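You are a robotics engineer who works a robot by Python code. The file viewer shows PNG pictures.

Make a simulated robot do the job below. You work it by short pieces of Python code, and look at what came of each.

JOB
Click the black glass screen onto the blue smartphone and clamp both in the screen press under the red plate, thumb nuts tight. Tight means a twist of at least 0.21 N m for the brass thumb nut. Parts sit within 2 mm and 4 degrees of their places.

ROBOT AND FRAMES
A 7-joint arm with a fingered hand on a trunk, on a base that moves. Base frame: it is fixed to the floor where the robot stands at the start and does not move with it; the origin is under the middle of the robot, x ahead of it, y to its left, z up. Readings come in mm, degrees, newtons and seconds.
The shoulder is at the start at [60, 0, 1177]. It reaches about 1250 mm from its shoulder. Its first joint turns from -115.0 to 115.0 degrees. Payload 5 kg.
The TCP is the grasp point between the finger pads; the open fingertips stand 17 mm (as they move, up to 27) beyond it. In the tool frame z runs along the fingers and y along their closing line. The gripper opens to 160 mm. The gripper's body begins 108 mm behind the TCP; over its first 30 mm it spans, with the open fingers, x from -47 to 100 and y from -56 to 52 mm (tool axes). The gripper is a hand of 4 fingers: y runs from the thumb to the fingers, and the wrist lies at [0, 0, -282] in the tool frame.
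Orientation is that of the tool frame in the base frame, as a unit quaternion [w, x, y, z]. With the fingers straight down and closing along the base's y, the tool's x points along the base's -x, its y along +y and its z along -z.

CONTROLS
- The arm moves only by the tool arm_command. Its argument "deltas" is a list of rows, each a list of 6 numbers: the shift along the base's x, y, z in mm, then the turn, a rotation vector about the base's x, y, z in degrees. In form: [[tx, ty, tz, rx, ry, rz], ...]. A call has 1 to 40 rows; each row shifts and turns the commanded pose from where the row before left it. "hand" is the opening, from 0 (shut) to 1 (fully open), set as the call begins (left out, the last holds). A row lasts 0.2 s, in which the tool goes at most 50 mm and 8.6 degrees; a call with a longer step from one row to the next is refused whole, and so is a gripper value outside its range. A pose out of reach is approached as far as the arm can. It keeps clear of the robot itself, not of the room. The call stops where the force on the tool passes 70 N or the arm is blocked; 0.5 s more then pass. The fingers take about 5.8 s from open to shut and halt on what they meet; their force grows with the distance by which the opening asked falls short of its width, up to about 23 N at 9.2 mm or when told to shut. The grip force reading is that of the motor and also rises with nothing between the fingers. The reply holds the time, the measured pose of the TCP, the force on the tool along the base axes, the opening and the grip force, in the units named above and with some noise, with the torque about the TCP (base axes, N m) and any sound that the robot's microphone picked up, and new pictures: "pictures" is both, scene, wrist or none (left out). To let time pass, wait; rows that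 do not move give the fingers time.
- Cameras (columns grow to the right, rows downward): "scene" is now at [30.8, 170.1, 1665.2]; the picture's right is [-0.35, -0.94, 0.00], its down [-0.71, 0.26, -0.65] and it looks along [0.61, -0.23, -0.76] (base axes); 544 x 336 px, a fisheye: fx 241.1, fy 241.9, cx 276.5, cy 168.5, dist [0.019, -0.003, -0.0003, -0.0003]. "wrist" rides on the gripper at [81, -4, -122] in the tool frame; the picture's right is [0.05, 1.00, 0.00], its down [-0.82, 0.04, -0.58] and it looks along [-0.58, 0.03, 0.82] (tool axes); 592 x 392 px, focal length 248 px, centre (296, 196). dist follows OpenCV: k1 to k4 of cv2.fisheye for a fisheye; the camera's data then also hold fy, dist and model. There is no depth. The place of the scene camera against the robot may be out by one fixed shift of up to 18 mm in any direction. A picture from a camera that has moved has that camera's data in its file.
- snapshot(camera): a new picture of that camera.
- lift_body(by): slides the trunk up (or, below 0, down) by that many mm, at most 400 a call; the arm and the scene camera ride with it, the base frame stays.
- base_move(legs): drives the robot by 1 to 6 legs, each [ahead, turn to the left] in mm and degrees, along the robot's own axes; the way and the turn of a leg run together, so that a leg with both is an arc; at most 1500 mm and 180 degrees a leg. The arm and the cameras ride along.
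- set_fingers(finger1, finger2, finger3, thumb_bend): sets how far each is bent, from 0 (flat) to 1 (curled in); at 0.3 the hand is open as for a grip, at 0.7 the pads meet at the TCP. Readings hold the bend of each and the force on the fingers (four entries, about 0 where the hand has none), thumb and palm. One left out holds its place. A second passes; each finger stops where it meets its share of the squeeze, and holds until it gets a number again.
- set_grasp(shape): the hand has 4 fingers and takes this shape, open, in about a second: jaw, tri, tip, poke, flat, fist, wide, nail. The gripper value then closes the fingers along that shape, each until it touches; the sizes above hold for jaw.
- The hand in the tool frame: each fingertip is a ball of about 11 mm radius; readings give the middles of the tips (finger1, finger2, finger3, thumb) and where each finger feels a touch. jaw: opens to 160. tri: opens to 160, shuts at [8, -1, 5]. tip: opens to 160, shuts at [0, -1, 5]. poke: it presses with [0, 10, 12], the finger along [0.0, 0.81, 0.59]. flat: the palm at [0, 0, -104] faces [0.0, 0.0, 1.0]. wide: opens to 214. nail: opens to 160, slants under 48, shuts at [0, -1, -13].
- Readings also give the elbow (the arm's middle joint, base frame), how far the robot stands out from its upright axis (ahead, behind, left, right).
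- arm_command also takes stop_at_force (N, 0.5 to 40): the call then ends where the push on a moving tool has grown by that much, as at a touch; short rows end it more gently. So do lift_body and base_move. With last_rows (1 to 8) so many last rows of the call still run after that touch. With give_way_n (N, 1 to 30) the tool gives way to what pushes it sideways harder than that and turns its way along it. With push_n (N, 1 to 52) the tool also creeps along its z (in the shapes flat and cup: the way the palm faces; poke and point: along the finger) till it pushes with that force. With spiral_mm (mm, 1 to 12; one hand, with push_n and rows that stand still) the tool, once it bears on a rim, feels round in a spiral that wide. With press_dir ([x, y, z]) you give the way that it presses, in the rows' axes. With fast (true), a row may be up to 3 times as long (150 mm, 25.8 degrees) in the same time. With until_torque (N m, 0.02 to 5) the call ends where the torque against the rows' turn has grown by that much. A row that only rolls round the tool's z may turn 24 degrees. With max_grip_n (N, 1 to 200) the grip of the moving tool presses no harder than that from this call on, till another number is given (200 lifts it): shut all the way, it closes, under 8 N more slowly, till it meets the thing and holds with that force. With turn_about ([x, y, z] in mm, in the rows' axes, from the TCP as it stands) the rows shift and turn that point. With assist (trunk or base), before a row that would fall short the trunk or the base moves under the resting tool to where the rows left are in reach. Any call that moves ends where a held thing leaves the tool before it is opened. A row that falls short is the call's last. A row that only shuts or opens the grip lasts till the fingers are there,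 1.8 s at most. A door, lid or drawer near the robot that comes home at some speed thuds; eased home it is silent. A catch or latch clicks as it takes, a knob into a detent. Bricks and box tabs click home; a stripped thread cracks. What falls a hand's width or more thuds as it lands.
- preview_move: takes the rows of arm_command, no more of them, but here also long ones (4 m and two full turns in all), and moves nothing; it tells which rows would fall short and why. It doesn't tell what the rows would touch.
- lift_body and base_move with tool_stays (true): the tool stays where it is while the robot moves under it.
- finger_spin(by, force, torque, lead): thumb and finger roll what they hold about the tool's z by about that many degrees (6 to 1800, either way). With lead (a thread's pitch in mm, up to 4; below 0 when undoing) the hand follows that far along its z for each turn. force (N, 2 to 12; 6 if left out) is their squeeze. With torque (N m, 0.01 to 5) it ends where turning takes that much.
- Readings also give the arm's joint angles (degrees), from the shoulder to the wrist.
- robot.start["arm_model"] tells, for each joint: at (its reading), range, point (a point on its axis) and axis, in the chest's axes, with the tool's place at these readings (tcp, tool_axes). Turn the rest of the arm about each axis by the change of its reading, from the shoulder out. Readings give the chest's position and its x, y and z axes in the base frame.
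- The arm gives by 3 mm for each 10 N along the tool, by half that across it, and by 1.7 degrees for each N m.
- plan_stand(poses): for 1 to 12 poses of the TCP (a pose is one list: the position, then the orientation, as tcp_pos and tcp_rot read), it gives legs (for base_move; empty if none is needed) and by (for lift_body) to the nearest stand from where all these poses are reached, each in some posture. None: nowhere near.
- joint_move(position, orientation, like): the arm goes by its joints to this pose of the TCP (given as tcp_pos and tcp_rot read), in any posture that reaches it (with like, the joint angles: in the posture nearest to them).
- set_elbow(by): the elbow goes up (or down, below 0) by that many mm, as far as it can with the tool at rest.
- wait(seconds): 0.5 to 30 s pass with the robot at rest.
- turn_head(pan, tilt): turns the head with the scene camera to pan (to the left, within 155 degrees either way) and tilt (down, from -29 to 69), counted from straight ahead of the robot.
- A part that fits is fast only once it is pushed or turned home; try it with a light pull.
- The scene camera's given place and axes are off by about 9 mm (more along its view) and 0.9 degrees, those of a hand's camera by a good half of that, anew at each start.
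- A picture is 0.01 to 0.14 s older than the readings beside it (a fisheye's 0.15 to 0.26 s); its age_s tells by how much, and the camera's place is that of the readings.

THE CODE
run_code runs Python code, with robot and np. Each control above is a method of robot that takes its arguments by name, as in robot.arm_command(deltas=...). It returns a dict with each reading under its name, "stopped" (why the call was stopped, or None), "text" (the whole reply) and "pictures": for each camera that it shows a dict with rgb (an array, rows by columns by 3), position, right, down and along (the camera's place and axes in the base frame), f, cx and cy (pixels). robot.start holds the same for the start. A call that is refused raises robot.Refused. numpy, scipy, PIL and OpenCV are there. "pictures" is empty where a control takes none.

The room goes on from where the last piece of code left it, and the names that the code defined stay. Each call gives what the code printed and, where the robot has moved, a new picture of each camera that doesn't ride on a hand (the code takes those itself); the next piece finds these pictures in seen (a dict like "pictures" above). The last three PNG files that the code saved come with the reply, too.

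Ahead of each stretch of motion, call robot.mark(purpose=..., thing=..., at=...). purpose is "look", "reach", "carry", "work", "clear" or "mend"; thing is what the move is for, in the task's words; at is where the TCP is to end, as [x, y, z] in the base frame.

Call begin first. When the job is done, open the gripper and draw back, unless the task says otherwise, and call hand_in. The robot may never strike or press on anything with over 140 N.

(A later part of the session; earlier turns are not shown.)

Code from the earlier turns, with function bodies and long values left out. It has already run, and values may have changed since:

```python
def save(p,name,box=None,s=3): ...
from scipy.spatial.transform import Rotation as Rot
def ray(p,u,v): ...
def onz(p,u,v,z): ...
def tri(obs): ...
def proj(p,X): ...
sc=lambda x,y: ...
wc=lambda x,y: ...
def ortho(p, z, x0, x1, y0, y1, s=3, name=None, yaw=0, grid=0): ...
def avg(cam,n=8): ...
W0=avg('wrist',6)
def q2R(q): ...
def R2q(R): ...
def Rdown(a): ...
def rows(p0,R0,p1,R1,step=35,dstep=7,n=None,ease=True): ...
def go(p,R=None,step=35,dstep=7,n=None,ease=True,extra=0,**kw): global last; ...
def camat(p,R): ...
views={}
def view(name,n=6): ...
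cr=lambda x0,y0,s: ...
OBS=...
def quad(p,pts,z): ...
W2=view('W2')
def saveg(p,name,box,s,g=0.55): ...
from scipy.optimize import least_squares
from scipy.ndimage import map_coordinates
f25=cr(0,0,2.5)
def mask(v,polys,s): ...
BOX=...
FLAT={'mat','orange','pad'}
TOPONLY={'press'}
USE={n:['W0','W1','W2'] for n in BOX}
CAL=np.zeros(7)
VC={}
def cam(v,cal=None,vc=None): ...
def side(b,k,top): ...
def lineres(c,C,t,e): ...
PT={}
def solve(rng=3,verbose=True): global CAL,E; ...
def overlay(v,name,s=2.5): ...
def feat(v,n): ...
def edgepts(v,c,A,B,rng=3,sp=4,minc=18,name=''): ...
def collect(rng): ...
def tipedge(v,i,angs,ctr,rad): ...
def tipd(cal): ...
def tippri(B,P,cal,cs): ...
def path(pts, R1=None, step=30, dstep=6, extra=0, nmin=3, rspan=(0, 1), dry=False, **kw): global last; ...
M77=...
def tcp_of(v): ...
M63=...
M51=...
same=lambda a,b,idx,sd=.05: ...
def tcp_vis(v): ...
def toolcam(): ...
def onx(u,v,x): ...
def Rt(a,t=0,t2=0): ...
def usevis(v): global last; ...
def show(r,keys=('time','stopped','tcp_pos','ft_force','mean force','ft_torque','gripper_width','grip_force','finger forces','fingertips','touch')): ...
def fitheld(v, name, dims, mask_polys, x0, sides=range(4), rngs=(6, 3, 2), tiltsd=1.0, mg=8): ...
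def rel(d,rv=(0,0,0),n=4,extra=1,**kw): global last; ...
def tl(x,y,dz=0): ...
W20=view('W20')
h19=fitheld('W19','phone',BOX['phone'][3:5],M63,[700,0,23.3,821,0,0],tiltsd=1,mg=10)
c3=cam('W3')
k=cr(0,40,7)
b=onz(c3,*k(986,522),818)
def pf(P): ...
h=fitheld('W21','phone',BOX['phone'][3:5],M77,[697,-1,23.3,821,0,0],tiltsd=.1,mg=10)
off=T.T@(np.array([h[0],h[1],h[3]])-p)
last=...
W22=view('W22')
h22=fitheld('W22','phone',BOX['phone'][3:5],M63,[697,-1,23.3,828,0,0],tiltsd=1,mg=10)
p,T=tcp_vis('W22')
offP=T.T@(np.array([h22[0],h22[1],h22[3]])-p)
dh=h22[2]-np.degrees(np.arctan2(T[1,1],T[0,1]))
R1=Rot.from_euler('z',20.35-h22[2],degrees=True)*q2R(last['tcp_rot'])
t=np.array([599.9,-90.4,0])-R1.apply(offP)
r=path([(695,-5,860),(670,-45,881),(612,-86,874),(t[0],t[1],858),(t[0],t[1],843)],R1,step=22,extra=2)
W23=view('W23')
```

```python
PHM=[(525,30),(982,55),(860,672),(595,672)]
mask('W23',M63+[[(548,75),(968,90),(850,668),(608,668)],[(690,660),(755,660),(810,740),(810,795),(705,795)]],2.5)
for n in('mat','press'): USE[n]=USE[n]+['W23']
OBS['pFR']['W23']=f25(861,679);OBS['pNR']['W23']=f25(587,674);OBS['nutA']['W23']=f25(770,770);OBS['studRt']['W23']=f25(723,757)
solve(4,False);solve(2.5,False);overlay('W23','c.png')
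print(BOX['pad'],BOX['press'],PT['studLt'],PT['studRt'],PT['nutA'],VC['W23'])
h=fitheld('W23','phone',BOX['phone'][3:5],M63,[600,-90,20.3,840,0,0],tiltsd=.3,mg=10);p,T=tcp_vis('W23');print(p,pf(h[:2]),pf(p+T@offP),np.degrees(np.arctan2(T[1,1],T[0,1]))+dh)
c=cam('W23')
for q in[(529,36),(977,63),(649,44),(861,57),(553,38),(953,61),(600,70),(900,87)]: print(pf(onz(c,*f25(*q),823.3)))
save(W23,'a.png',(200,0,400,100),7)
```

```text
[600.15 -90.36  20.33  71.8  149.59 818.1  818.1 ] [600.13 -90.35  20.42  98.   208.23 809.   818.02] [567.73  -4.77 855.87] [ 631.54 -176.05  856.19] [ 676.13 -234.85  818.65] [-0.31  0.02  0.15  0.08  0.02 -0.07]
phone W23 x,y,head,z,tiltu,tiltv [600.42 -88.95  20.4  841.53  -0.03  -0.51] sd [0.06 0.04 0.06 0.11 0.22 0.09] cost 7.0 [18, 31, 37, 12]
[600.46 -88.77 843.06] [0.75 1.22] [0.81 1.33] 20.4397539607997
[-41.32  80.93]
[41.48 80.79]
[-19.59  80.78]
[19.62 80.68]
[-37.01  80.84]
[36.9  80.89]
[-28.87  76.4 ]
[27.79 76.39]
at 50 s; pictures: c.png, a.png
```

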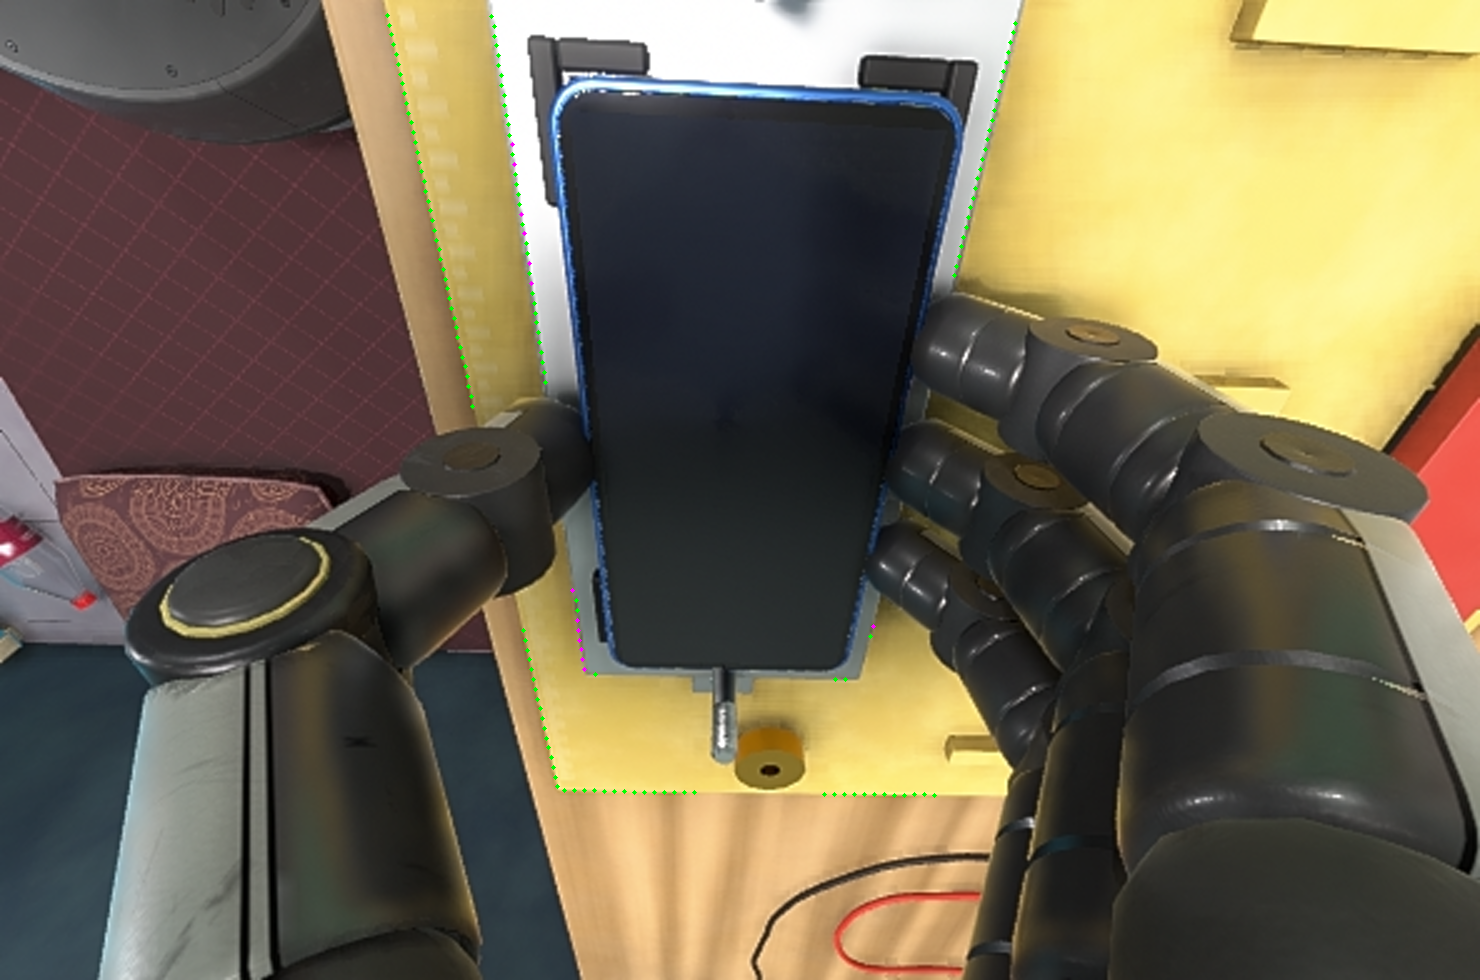

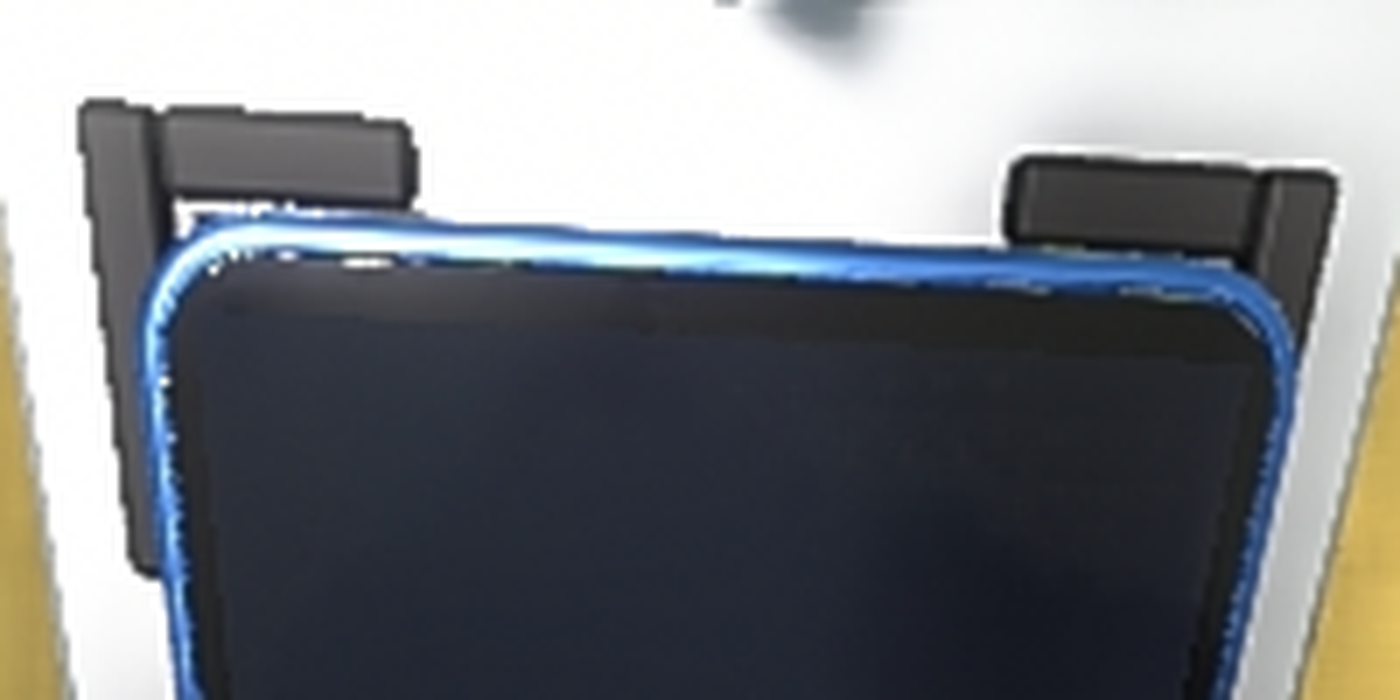

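```python
r=rel(tl(-1.2,-.75,-5.6),n=3,extra=2);show(r)
W24=view('W24');save(W24,'a.png',(180,0,420,300),4)
def localize(v,names=('mat','press'),pts={},polys=None,rngs=(5,3,2.5)):
    if polys is not None: mask(v,polys,2.5)
    x=VC.get(v,np.zeros(6))
    for rng in rngs:
        c=cam(v,vc=x);EE=[]
        for n in names:
            b=BOX[n]
            for k in range(4):
                C,nn,t,l=side(b,k,True);top=n in FLAT or (c['position']-C)@nn<0
                if n in TOPONLY and not top: continue
                C,nn,t,l=side(b,k,top);mg={'pad':24,'phone':10}.get(n.split('_')[0],3)
                e=edgepts(v,c,C-t*(l/2-mg),C+t*(l/2-mg),rng,name=n)
                if len(e)>1: EE.append((C,t,e))
        def fun(x):
            c=cam(v,vc=x)
            return np.concatenate([x/np.array([.7,.7,.7,.1,.1,.1])]+[lineres(c,C,t,e)/.3*min(1,np.sqrt(5/len(e))) for C,t,e in EE]+[(proj(c,PT[n])[0]-uv)/.4 for n,uv in pts.items()])
        s=least_squares(fun,x,loss='soft_l1');x=s.x
    VC[v]=x;print(v,'VC',x,'cost',round(s.cost,1),'tcp',tcp_vis(v)[0],[len(e) for C,t,e in EE])
localize('W24',polys=M63+[[(548,75),(968,90),(850,668),(608,668)],[(690,660),(755,660),(810,740),(810,805),(705,805)]])
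h=fitheld('W24','phone',BOX['phone'][3:5],M63,[600,-90,20.3,836,0,0],tiltsd=.3,mg=10);p,T=tcp_vis('W24');print(p,pf(h[:2]),pf(p+T@offP),np.degrees(np.arctan2(T[1,1],T[0,1]))+dh)
```

```text
{'time': 50.8, 'tcp_pos': [601.2, -90.7, 836.9], 'ft_force': [0.0, -0.3, -1.8], 'mean force': [-0.29, 0.0, -1.92], 'ft_torque': [0.02, 0.01, -0.03], 'gripper_width': 67.4, 'grip_force': 12.0, 'finger forces': [3.4, 3.8, 3.8, 0.0, 11.0, 0.0], 'fingertips': [[30.3, 45.4, 6.2], [-0.1, 45.3, 5.5], [-30.3, 45.1, 6.1], [0.0, -46.2, 4.2]], 'touch': [[30.7, 35.7, 6.1], [0.3, 35.9, 6.5], [-29.9, 36.3, 5.7], [-0.3, -35.9, 4.1]]} head 20.2 tilt y,x [1.17 0.12]
W24 VC [-0.01 -0.09 -0.6   0.13  0.01  0.1 ] cost 9.9 tcp [600.72 -90.9  837.78] [60, 27, 34, 48, 17]
phone W24 x,y,head,z,tiltu,tiltv [600.77 -91.    20.42 837.59  -0.01  -1.93] sd [0.1  0.06 0.11 0.12 0.23 0.1 ] cost 40.0 [19, 31, 37, 12]
[600.72 -90.9  837.78] [ 0.36 -0.81] [ 0.32 -0.75] 20.452277368578763
at 51 s; pictures: scene, a.png
```

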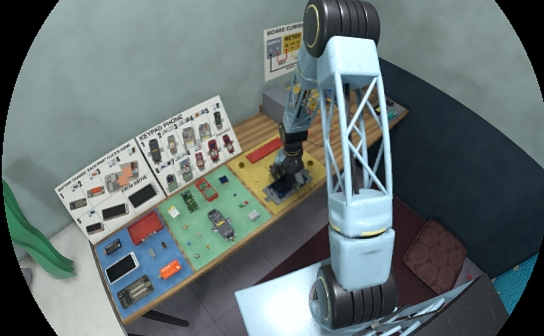

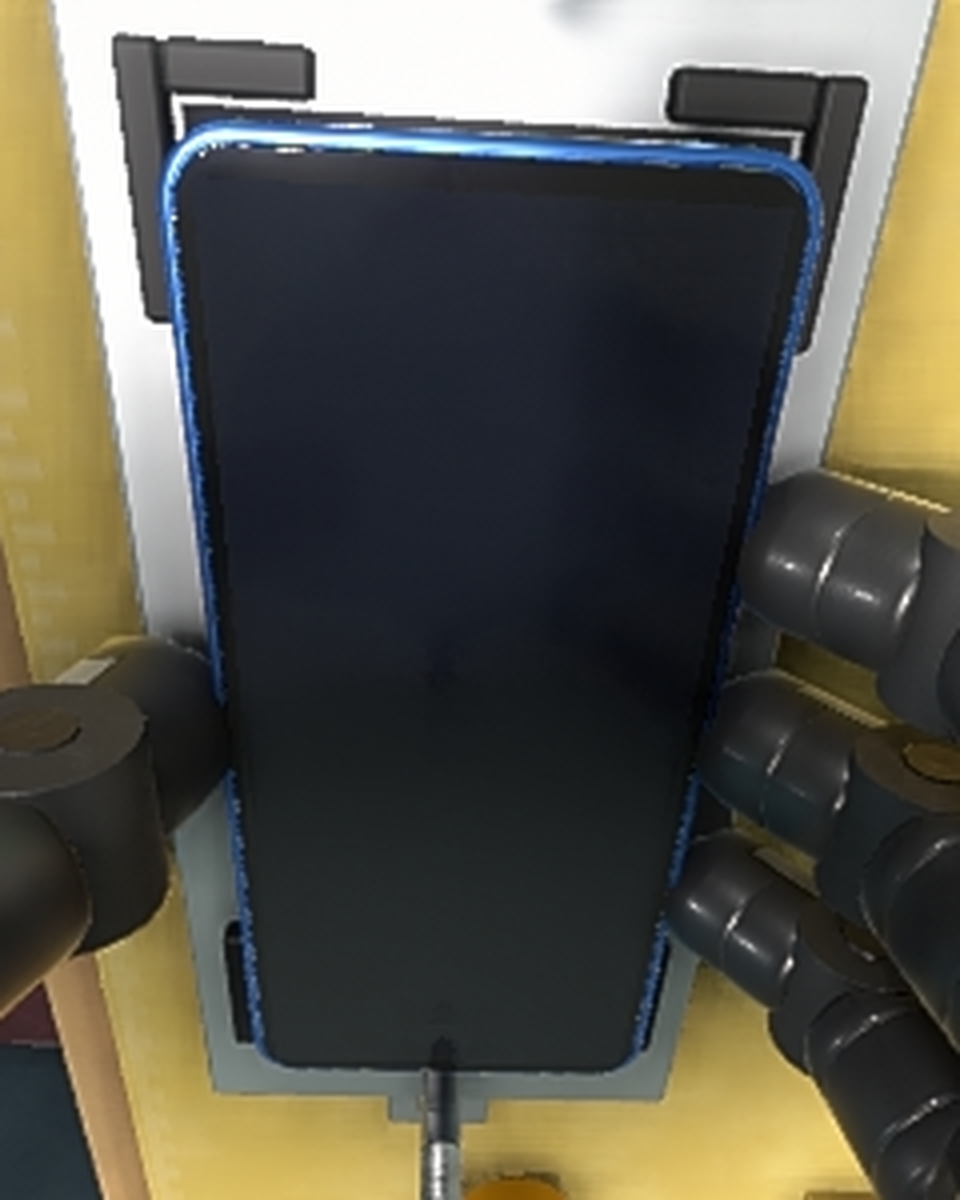

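```python
r=rel(tl(.5,-.25,-.8),n=1,extra=2);show(r)
W25=view('W25');localize('W25',polys=M63+[[(548,75),(968,90),(850,668),(608,668)],[(690,660),(755,660),(810,740),(810,805),(705,805)]])
p,T=tcp_vis('W25');e=pf(p+T@offP);print(p,e,np.degrees(np.arctan2(T[1,1],T[0,1]))+dh);save(W25,'a.png',(180,0,420,300),4)
if np.abs(e).max()<.6:
    robot.mark(purpose='clear',thing='blue smartphone with screen',at=[600.3,-90.4,837])
    r=last=robot.arm_command(deltas=[[0]*6]*2,hand=78/160);show(r)
    W26=view('W26');save(W26,'b.png',(180,0,420,300),4)
```

```text
{'time': 51.5, 'tcp_pos': [599.8, -91.0, 836.1], 'ft_force': [-0.3, -0.5, -1.8], 'mean force': [-0.03, 0.22, -1.77], 'ft_torque': [-0.01, 0.02, -0.02], 'gripper_width': 67.4, 'grip_force': 12.4, 'finger forces': [3.2, 3.8, 3.8, 0.0, 11.0, 0.1], 'fingertips': [[30.3, 45.4, 6.2], [-0.1, 45.3, 5.5], [-30.3, 45.1, 6.1], [0.0, -46.2, 4.2]], 'touch': [[30.3, 35.4, 6.0], [0.3, 35.7, 5.8], [-30.1, 35.7, 5.7], [0.7, -35.9, 3.5]]} head 20.2 tilt y,x [1.17 0.12]
W25 VC [-0.14  0.08  0.79  0.2   0.02  0.02] cost 9.8 tcp [600.02 -90.9  837.07] [60, 27, 35, 48, 17]
[600.02 -90.9  837.07] [-0.33 -0.51] 20.447262495697647
{'time': 52.9, 'tcp_pos': [599.6, -90.5, 836.3], 'ft_force': [-0.7, -0.3, -0.2], 'mean force': [-0.05, 0.03, -0.7], 'ft_torque': [-0.02, 0.01, 0.01], 'gripper_width': 77.2, 'grip_force': 0.0, 'finger forces': [0.0, 0.2, 0.0, 0.1, 0.0, 0.1], 'fingertips': [[29.6, 48.3, 6.7], [0.0, 49.2, 6.5], [-30.0, 48.5, 6.5], [-0.4, -51.2, 4.2]]} head 20.2 tilt y,x [1.17 0.12]
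at 53 s; pictures: scene, a.png, b.png
```

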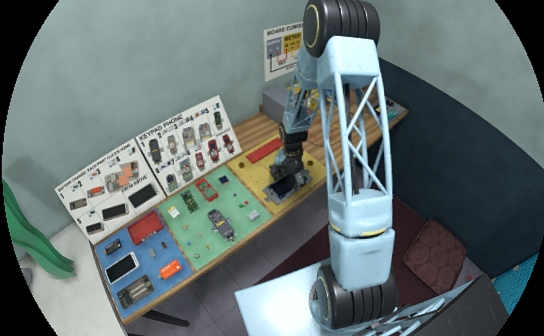

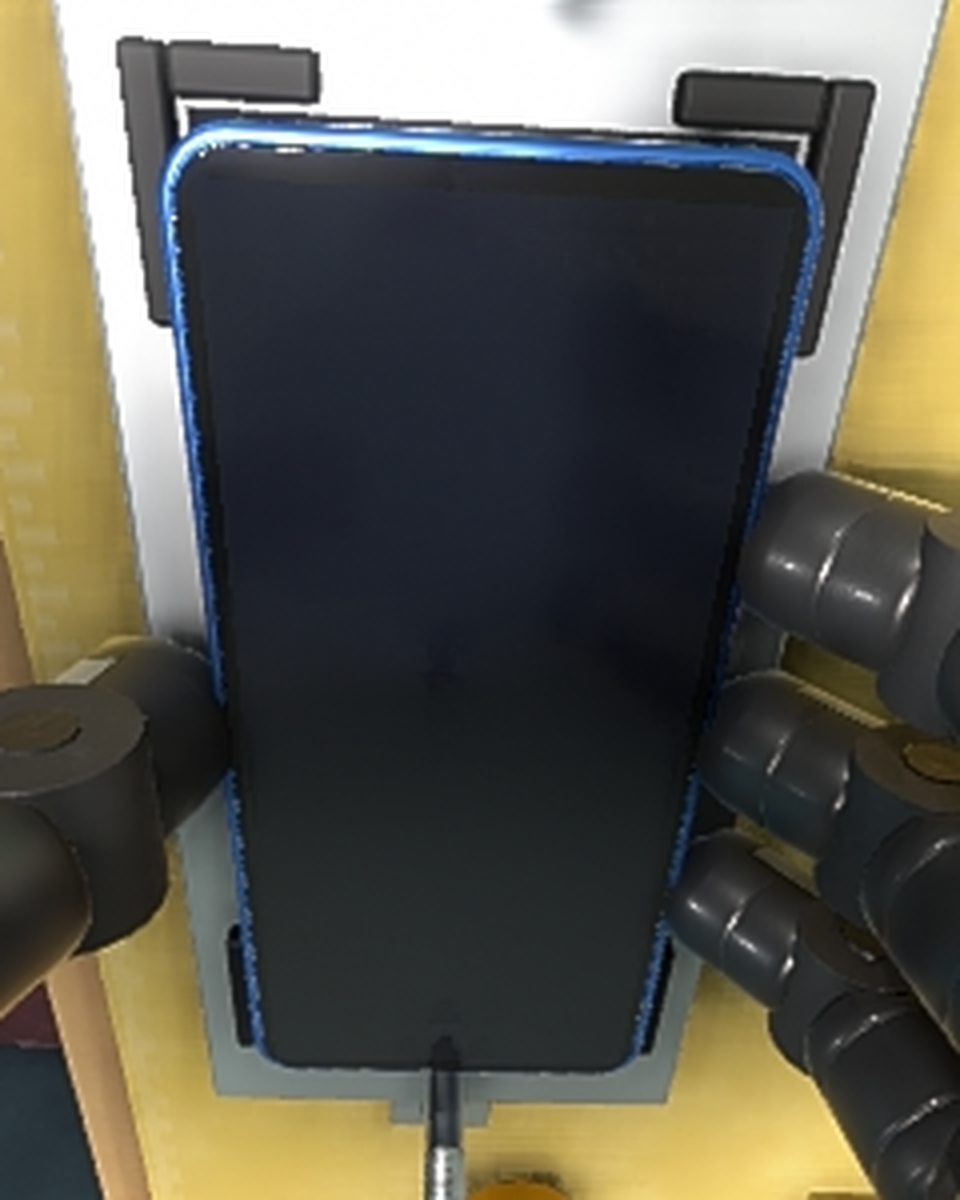

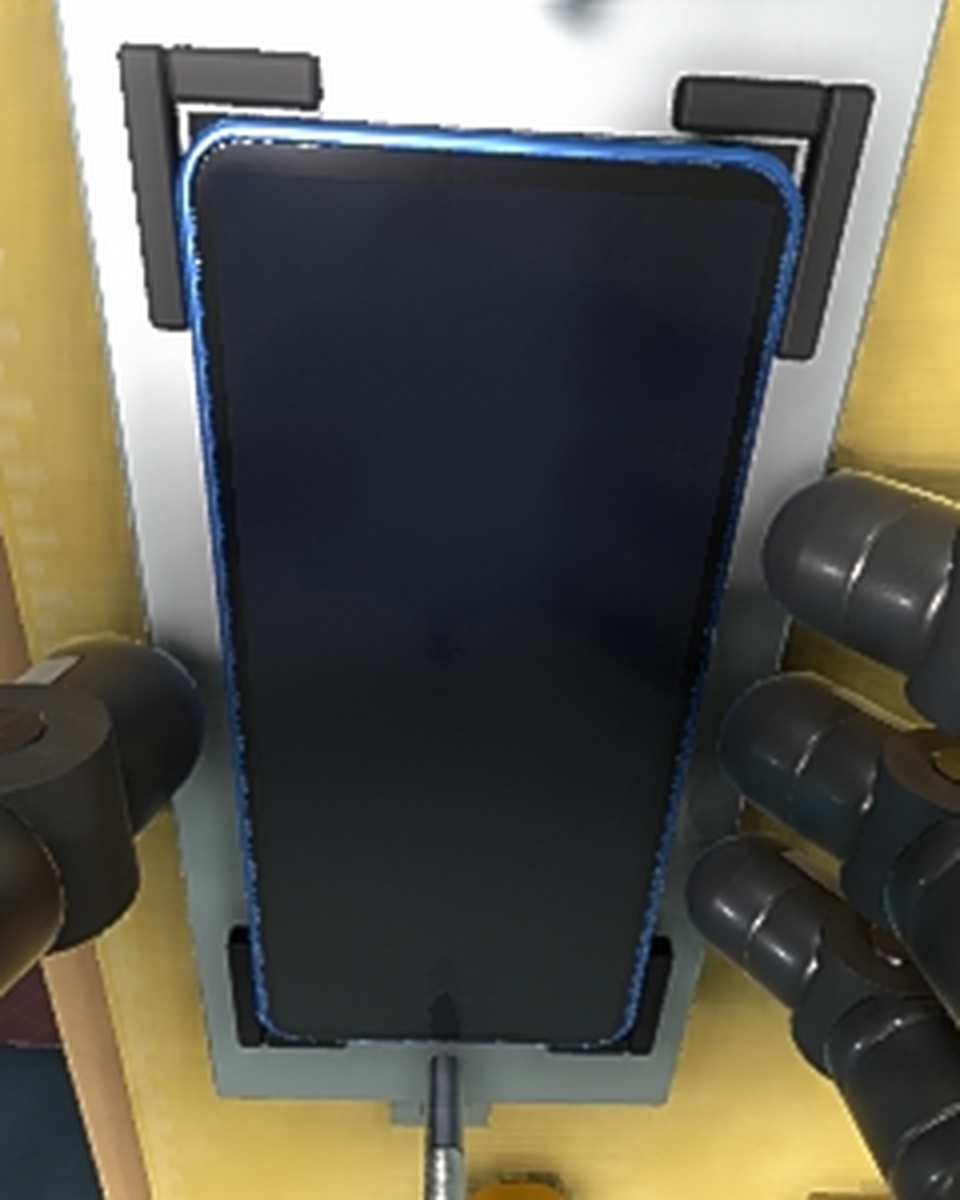

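```python
localize('W26',polys=M77+[[(548,75),(968,90),(850,668),(608,668)],[(690,660),(755,660),(810,740),(810,805),(705,805)]])
h=fitheld('W26','phone',BOX['phone'][3:5],M77,[600,-90,20.3,827,0,0],tiltsd=1,mg=10,sides=(0,1,2));print(pf(h[:2]))
if h[3]<829:
    usevis('W26')
    robot.mark(purpose='reach',thing='red plate',at=[831,-67,823])
    r=path([(603,-90,860),(700,-81,880),(818,-68,866),(831,-67,844)],Rt(20.45,1.0),step=36,extra=1,hand=70/160);show(r)
    W27=view('W27');save(W27,'a.png',None,2.5)
```

```text
W26 VC [-0.17 -0.05  0.74  0.2   0.01  0.02] cost 11.3 tcp [599.83 -90.53 837.22] [60, 27, 37, 53, 17]
phone W26 x,y,head,z,tiltu,tiltv [599.73 -90.59  20.14 828.23   0.08  -0.76] sd [0.16 0.07 0.07 0.21 1.   0.25] cost 8.7 [32, 30, 48]
[-0.47 -0.07]
{'time': 55.8, 'tcp_pos': [831.7, -67.4, 843.6], 'ft_force': [0.5, 0.0, 0.0], 'ft_torque': [0.0, 0.01, 0.02], 'gripper_width': 70.8, 'grip_force': 0.0, 'finger forces': [0.1, 0.0, 0.1, 0.0, 0.0, 0.1], 'fingertips': [[30.0, 45.9, 6.4], [0.2, 46.9, 6.3], [-29.7, 45.5, 5.5], [-0.3, -47.8, 4.1]]} head 20.21 tilt y,x [ 1.21 -0.13]
at 56 s; pictures: scene, a.png
```

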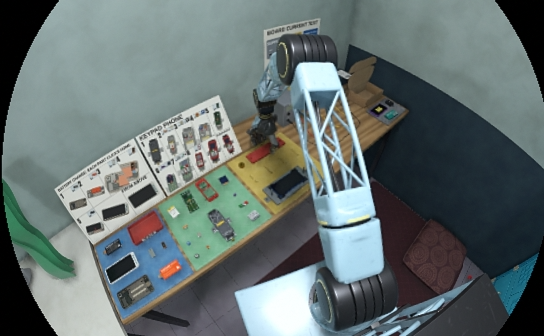

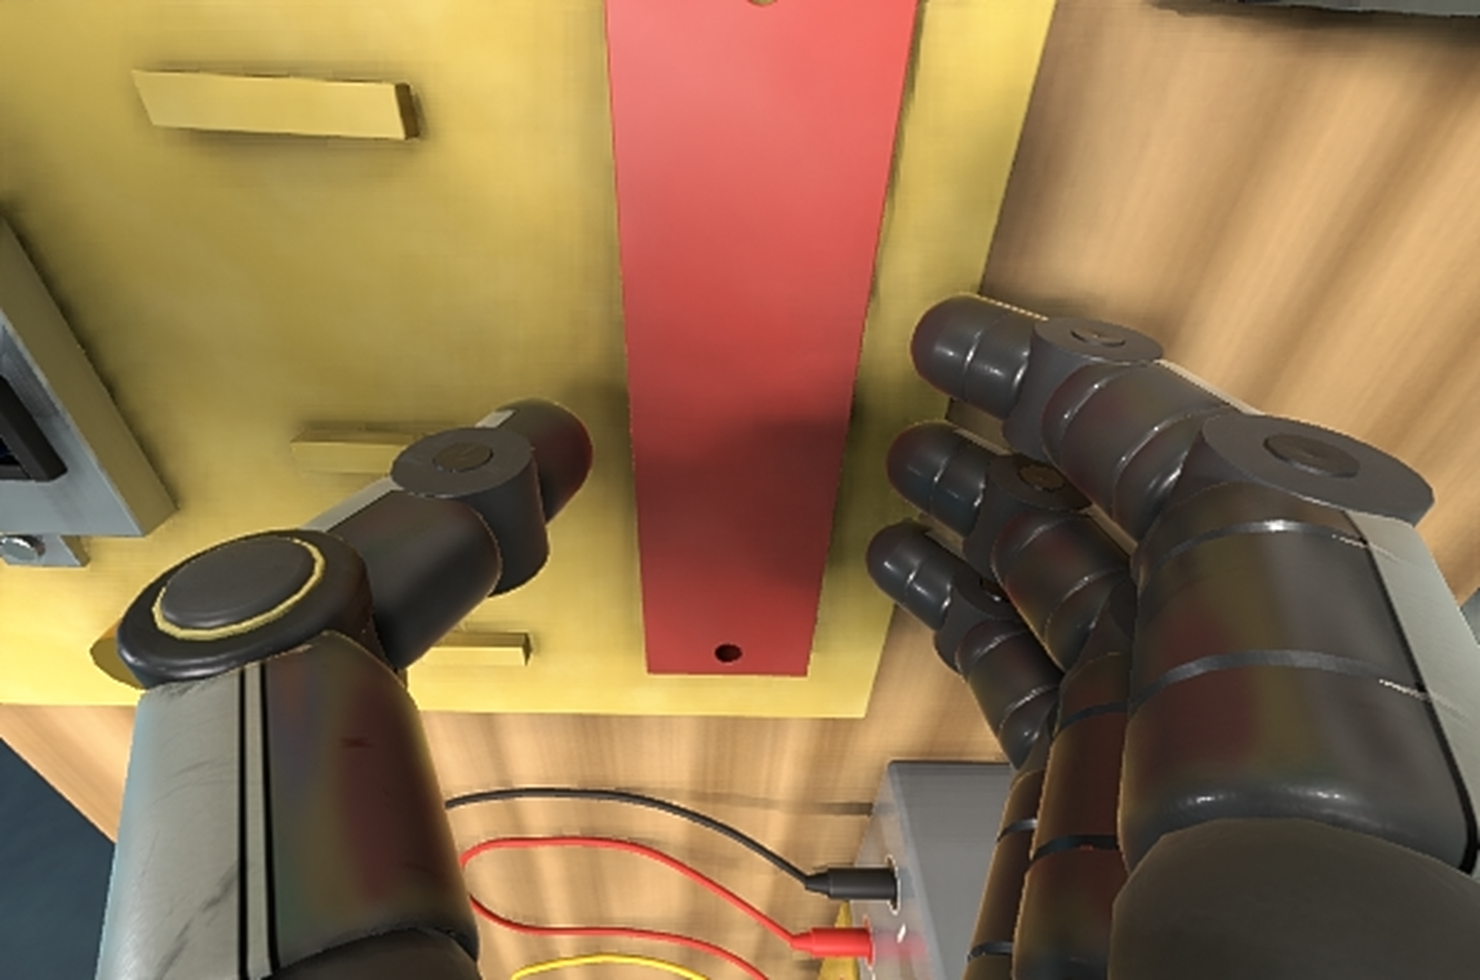

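```python
M70=[[(90,980),(80,640),(390,470),(505,395),(575,400),(597,450),(552,570),(415,680),(480,980)],[(940,980),(960,700),(862,560),(882,460),(905,335),(958,288),(1160,335),(1432,480),(1480,600),(1480,980)]]
mask('W27',M70,2.5)
for n in('mat','red','press'): USE[n]=USE[n]+['W27']
OBS['pFR']['W27']=f25(138,536);OBS['holeR']['W27']=f25(728,653);OBS['redFR']['W27']=f25(807,676);OBS['matFR']['W27']=f25(865,718)
solve(4,False);solve(2.5,False);overlay('W27','c.png')
print(CAL,BOX['pad'],BOX['mat'],BOX['red'],PT['holeR'],PT['holeL'],PT['studLt'],PT['studRt'],VC['W27'],tcp_vis('W27')[0],sep='\n')
save(W2,'a.png',(410,0,515,55),12)
save(W20,'b.png',(35,50,125,95),14)
```

```text
[-3.27  0.97  2.32  0.46 -0.3  -0.12 -0.18]
[600.17 -90.35  20.33  71.8  149.57 818.18 818.18]
[710.59 -86.51  20.35 359.01 342.77 803.73 803.73]
[831.06 -67.1   20.48  58.05 208.09 806.87 817.49]
[ 863.   -153.46  817.28]
[798.12  19.25 818.67]
[567.79  -4.75 855.96]
[ 631.54 -176.04  856.24]
[-0.05  0.05 -0.36  0.05 -0.04 -0.01]
[830.63 -66.63 842.42]
at 56 s; pictures: c.png, a.png, b.png
```

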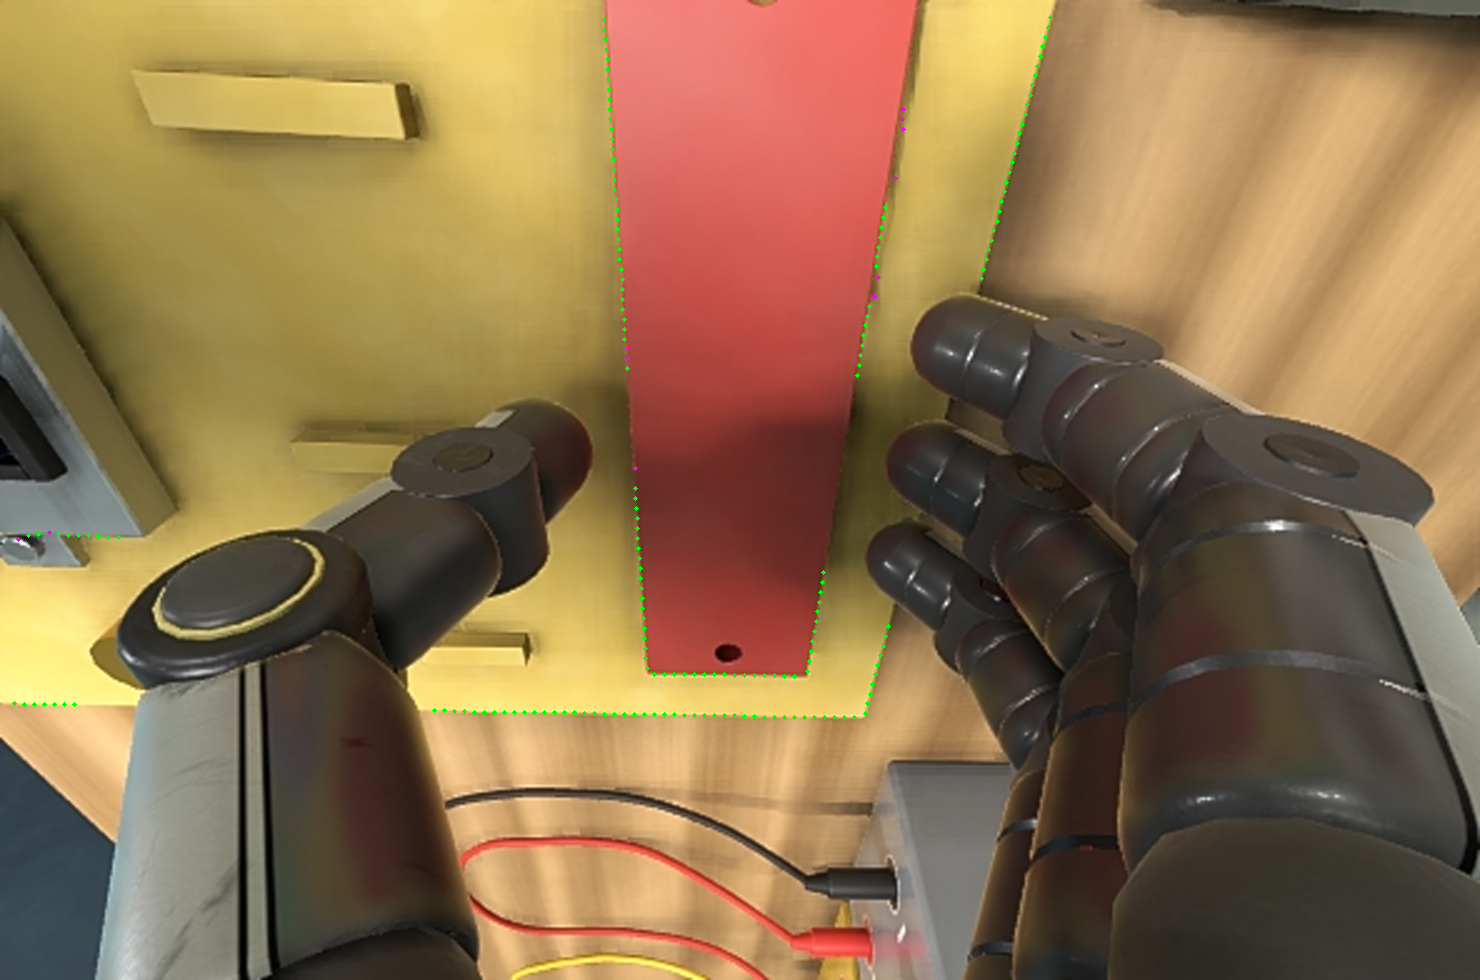

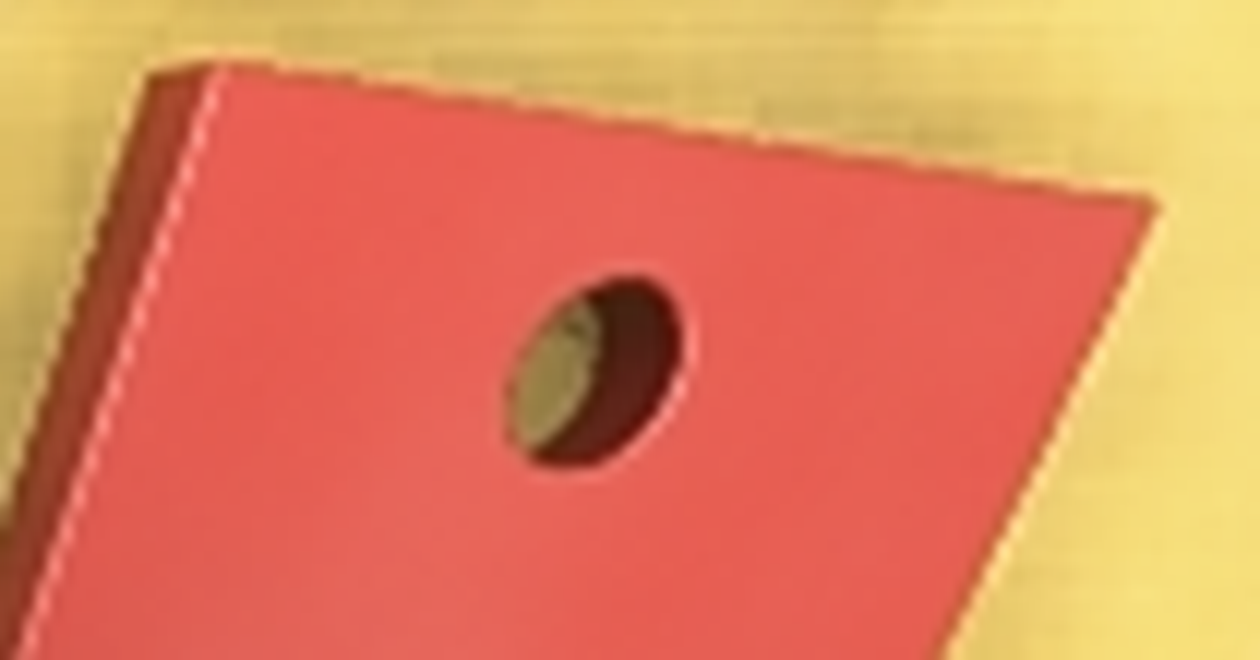

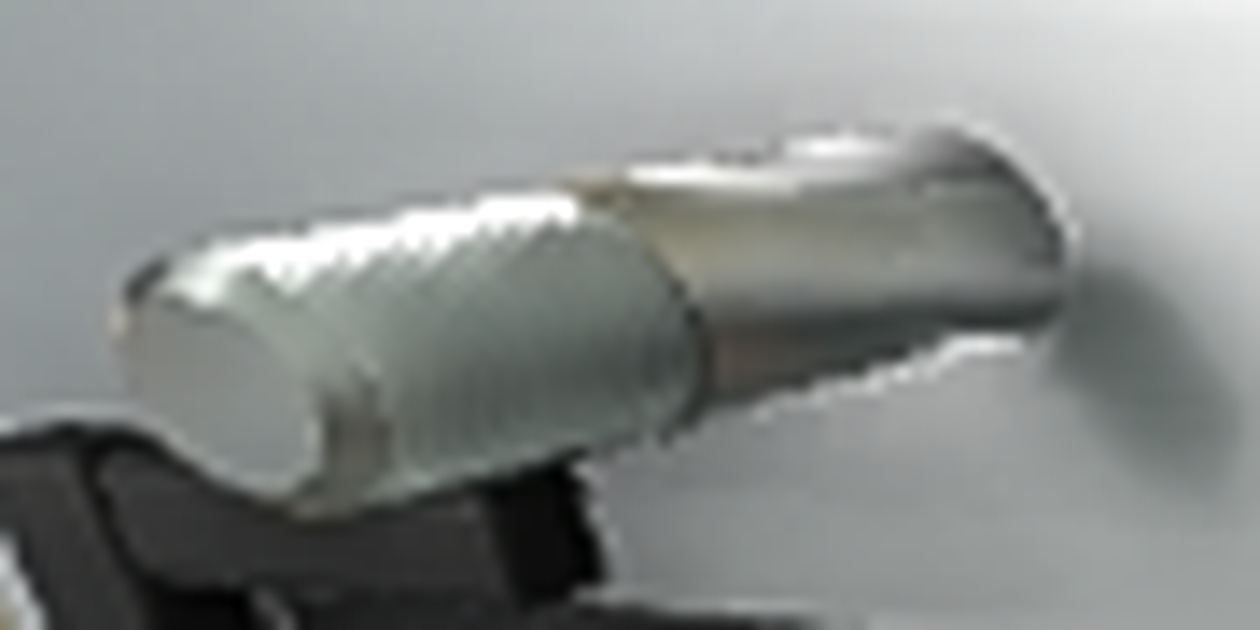

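```python
usevis('W27');R1=Rt(20.45,1.15);t=np.array([831.06,-67.1,0])+R1.apply([11,.3,0])
robot.mark(purpose='reach',thing='red plate',at=[float(t[0]),float(t[1]),822])
r=path([(t[0]+.5,t[1]-1.5,832),(t[0],t[1],823.8)],R1,step=7,hand=67/160);show(r)
r=last=robot.arm_command(deltas=[[0]*6]*3,push_n=3);show(r)
r=last=robot.arm_command(deltas=[[0]*6]*5,push_n=3,hand=0.25,max_grip_n=18);show(r)
W28=view('W28');save(W28,'a.png',None,2.5)
```

```text
{'time': 57.3, 'tcp_pos': [827.7, -57.0, 824.3], 'ft_force': [0.2, -0.7, -0.3], 'ft_torque': [0.03, 0.02, 0.0], 'gripper_width': 67.2, 'grip_force': 0.1, 'finger forces': [0.1, 0.1, 0.0, 0.0, 0.0, 0.0], 'fingertips': [[29.7, 44.5, 5.7], [0.6, 44.0, 6.1], [-30.0, 44.0, 5.4], [0.6, -45.4, 4.1]]} head 20.78 tilt y,x [ 0.8  -0.56]
{'time': 58.1, 'tcp_pos': [827.3, -56.3, 822.1], 'ft_force': [-0.9, 1.2, 5.5], 'mean force': [-0.32, 0.29, 1.08], 'ft_torque': [-0.03, 0.23, -0.12], 'gripper_width': 67.2, 'grip_force': 0.0, 'finger forces': [0.1, 0.0, 0.1, 0.1, 4.9, 0.0], 'fingertips': [[29.7, 44.5, 5.7], [0.6, 44.0, 6.1], [-30.0, 44.0, 5.4], [0.6, -45.4, 4.1]], 'touch': [None, None, None, [5.5, -52.2, 18.0]]} head 20.78 tilt y,x [ 0.55 -0.6 ]
{'time': 59.9, 'tcp_pos': [826.7, -56.8, 821.6], 'ft_force': [-2.1, -0.6, 3.1], 'mean force': [-2.46, -0.73, 3.26], 'ft_torque': [-0.07, 0.25, 0.03], 'gripper_width': 54.0, 'grip_force': 17.6, 'finger forces': [4.5, 5.2, 5.2, 0.0, 19.4, 0.0], 'fingertips': [[30.3, 35.7, 5.9], [0.2, 36.1, 6.6], [-29.2, 35.9, 5.5], [0.1, -39.5, 3.8]], 'touch': [[29.7, 28.4, 7.0], [0.1, 28.9, 5.9], [-29.3, 27.8, 5.8], [-0.7, -33.6, 7.1]]} head 20.62 tilt y,x [ 0.48 -0.09]
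at 60 s; pictures: scene, a.png
```

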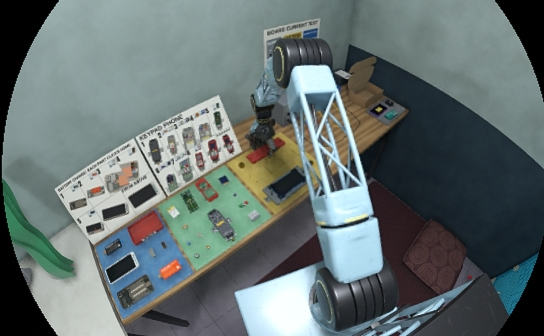

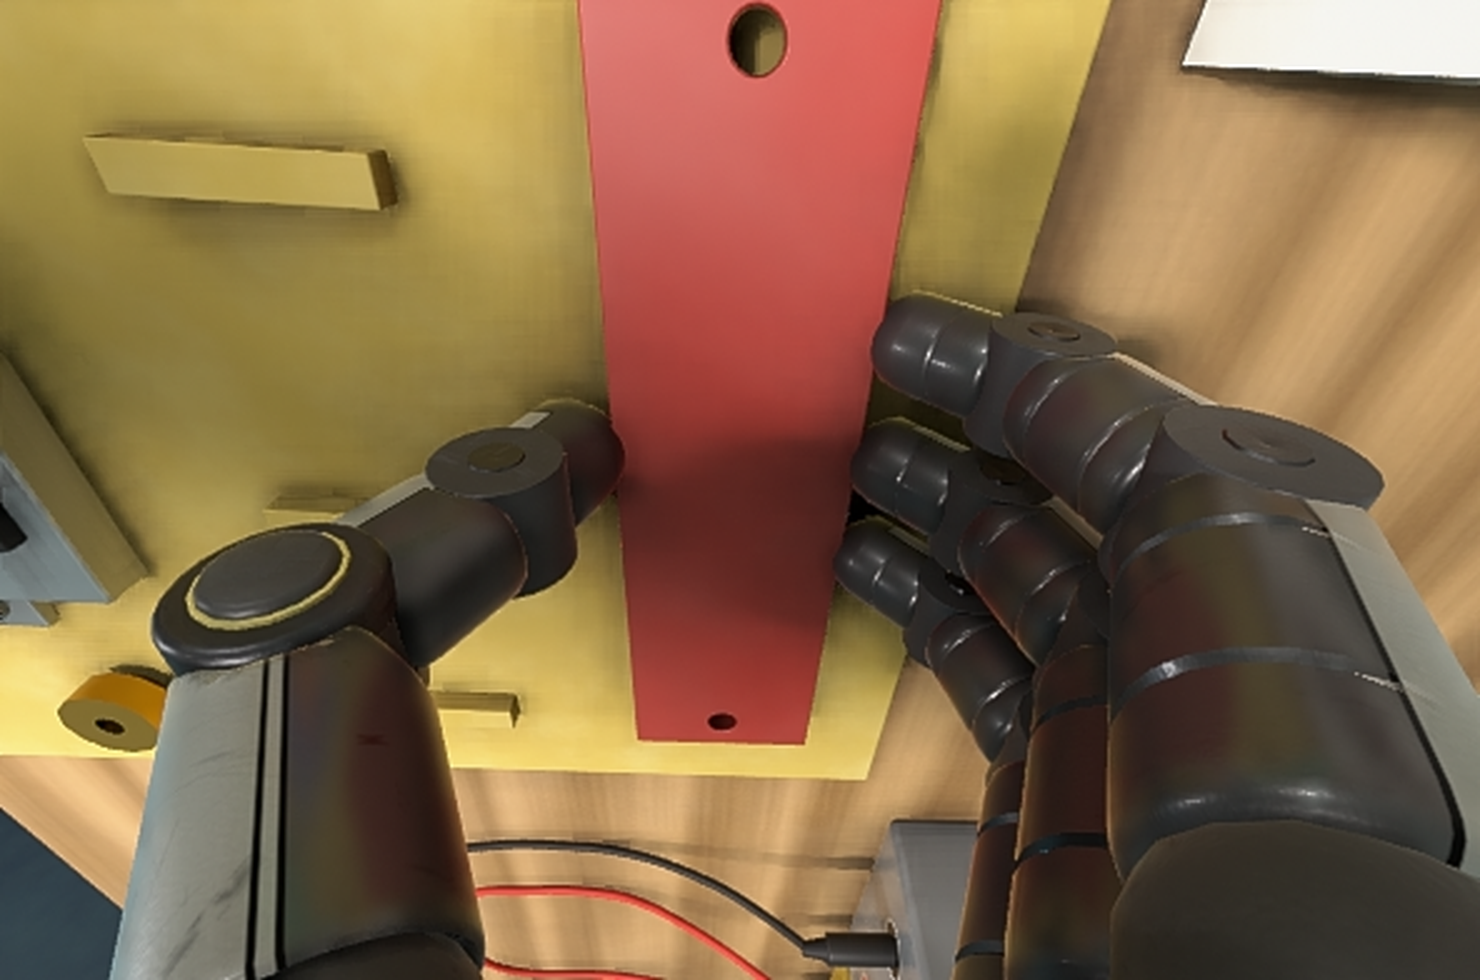

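```python
robot.mark(purpose='carry',thing='red plate',at=[597,-80,842])
r=last=robot.arm_command(deltas=[[0,0,z,0,0,0] for z in(2,3,4)]+[[0]*6]*2);show(r)
W29=view('W29');save(W29,'a.png',None,2)
```

```text
{'time': 61.0, 'tcp_pos': [827.6, -57.0, 830.4], 'ft_force': [0.9, -0.6, -3.3], 'mean force': [-0.14, 0.27, -3.04], 'ft_torque': [-0.03, 0.0, -0.04], 'gripper_width': 54.1, 'grip_force': 17.6, 'finger forces': [4.9, 5.8, 5.4, 0.0, 16.0, 0.0], 'fingertips': [[30.3, 35.7, 5.9], [0.2, 36.1, 6.6], [-29.2, 35.9, 5.5], [0.1, -39.5, 3.8]], 'touch': [[29.3, 28.5, 5.8], [0.1, 28.5, 4.7], [-30.2, 27.8, 6.4], [0.3, -30.3, 5.3]]} head 20.68 tilt y,x [0.83 0.01]
at 61 s; pictures: scene, a.png
```

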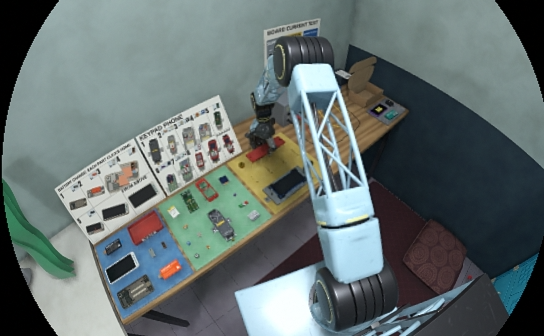

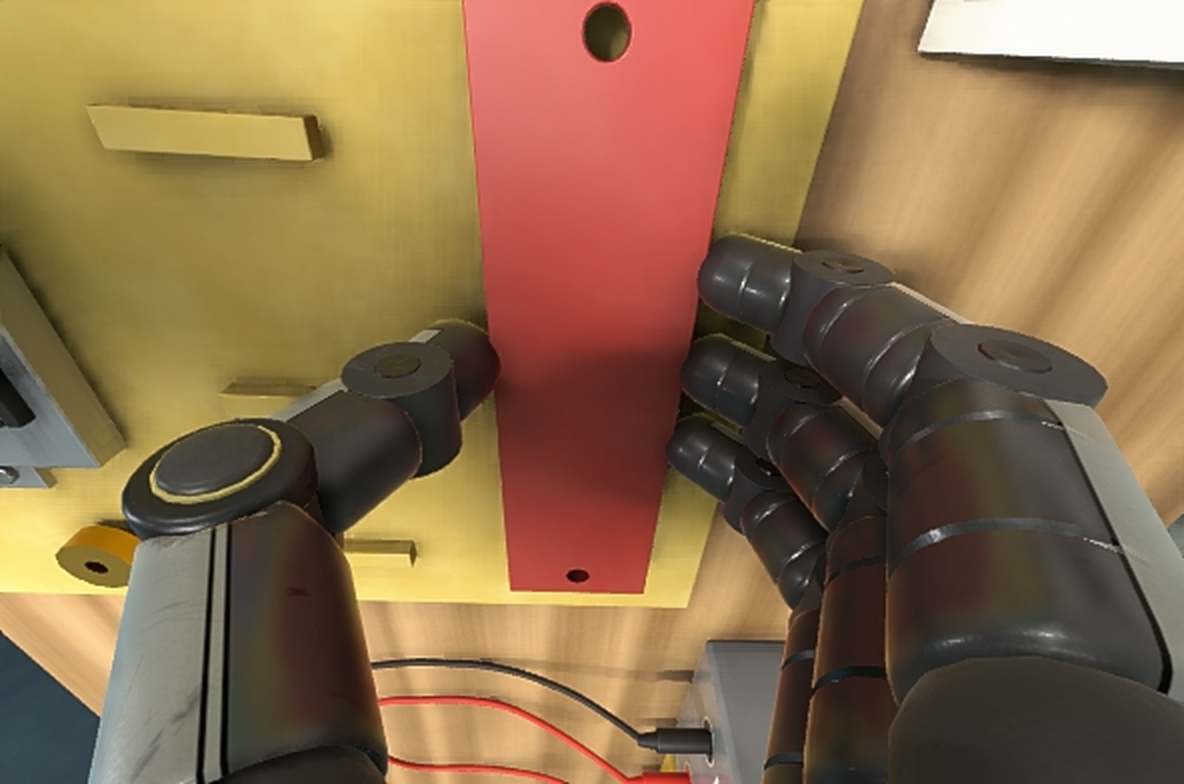

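```python
def circle(v,c,ctr,rad,ch=lambda im:im[...,0],sg=1,rng=1.5,angs=range(0,360,10),minc=10,it=3):
    im=ch(np.asarray(views[v]['rgb'],float));x=np.array([ctr[0],ctr[1],rad],float);z=ctr[2]
    for i in range(it):
        P=[]
        for a in np.radians(angs):
            rs=np.arange(x[2]-rng-.5,x[2]+rng+.5,.1);W=np.stack([x[0]+rs*np.cos(a),x[1]+rs*np.sin(a),0*rs+z],1);G=proj(c,W)
            if G[:,1].min()<0: continue
            pr=map_coordinates(im,[G[:,1],G[:,0]],order=1,mode='nearest');g=sg*(pr[8:]-pr[:-8]);j=g.argmax()
            if g[j]>minc and 3<=j<len(g)-4:
                w=np.clip(g-.6*g[j],0,None);w[np.abs(np.arange(len(g))-j)>8]=0;P.append(w@W[4:-4]/w.sum())
        P=np.array(P);s=least_squares(lambda x:(np.hypot(P[:,0]-x[0],P[:,1]-x[1])-x[2])/.2,x,loss='cauchy');x=s.x
    return np.r_[x[:2],z],round(x[2],2),len(P)
localize('W29',polys=M51+[[(570,0),(950,0),(812,752),(630,748)],[(60,650),(180,650),(180,740),(60,740)]])
h=fitheld('W29','red',BOX['red'][3:5],M51,[831,-67,20.5,825.5,0,0],tiltsd=.3,mg=4,sides=(0,2,3));p,T=tcp_vis('W29');c=cam('W29');zt=p[2]-4.6
hl=circle('W29',c,onz(c,*wc(607,32),zt),4.7);hr=circle('W29',c,onz(c,*wc(577,576),zt),4.7,rng=2.5)
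print(hl,hr,np.linalg.norm(hl[0]-hr[0]));HL=T.T@(hl[0]-p);HR=T.T@(hr[0]-p);print(HL,HR)
d=hl[0]-hr[0];hd=np.degrees(np.arctan2(-d[0],d[1]));print(hd)
a=np.radians(20.36);U=np.array([np.cos(a),np.sin(a),0]);V=np.array([-np.sin(a),np.cos(a),0]);PC=np.array([600.15,-90.36,0]);SL=PC+91.5*V;SR=PC-91.5*V;print(SL,SR)
usevis('W29');R1=Rot.from_euler('z',20.36-hd,degrees=True)*q2R(last['tcp_rot'])*Rot.from_euler('x',.3,degrees=True);t=SL-R1.apply(HL);print(t)
r=path([(820,-58,862),(740,-66,888),(630,-77,888),(t[0],t[1],875)],R1,step=30,extra=2);show(r)
W30=view('W30');save(W30,'a.png',None,2.5);save(W30,'b.png',(270,0,336,44),16)
```

```text
W29 VC [ 0.9   1.    0.15  0.01 -0.12  0.01] cost 8.6 tcp [827.91 -55.65 831.03] [41, 23, 9]
red W29 x,y,head,z,tiltu,tiltv [831.39 -67.36  20.82 825.99   0.14   0.77] sd [0.32 0.84 0.05 0.27 0.26 0.19] cost 7.5 [42, 52, 15]
(array([798.42,  19.08, 826.43]), np.float64(4.89), 28) (array([ 863.06, -151.13,  826.43]), np.float64(4.49), 36) 182.07267318077467
[80.34 -1.08  4.64] [-101.75   -1.17    4.5 ]
20.793677225372697
[568.32  -4.58   0.  ] [ 631.98 -176.14    0.  ]
[597.26 -79.53   4.59]
{'time': 64.5, 'tcp_pos': [596.3, -80.6, 874.5], 'ft_force': [-0.1, 0.4, -1.7], 'mean force': [0.2, 0.12, -3.07], 'ft_torque': [0.04, -0.01, 0.03], 'gripper_width': 54.1, 'grip_force': 17.8, 'finger forces': [4.8, 5.8, 5.4, 0.0, 16.0, 0.0], 'fingertips': [[30.3, 35.7, 5.9], [0.2, 36.1, 6.6], [-29.2, 35.9, 5.5], [0.1, -39.5, 3.8]], 'touch': [[30.0, 28.3, 6.2], [-0.1, 28.1, 6.0], [-30.3, 28.1, 6.1], [-0.5, -29.8, 4.1]]} head 20.2 tilt y,x [ 0.38 -0.15]
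at 64 s; pictures: scene, a.png, b.png
```

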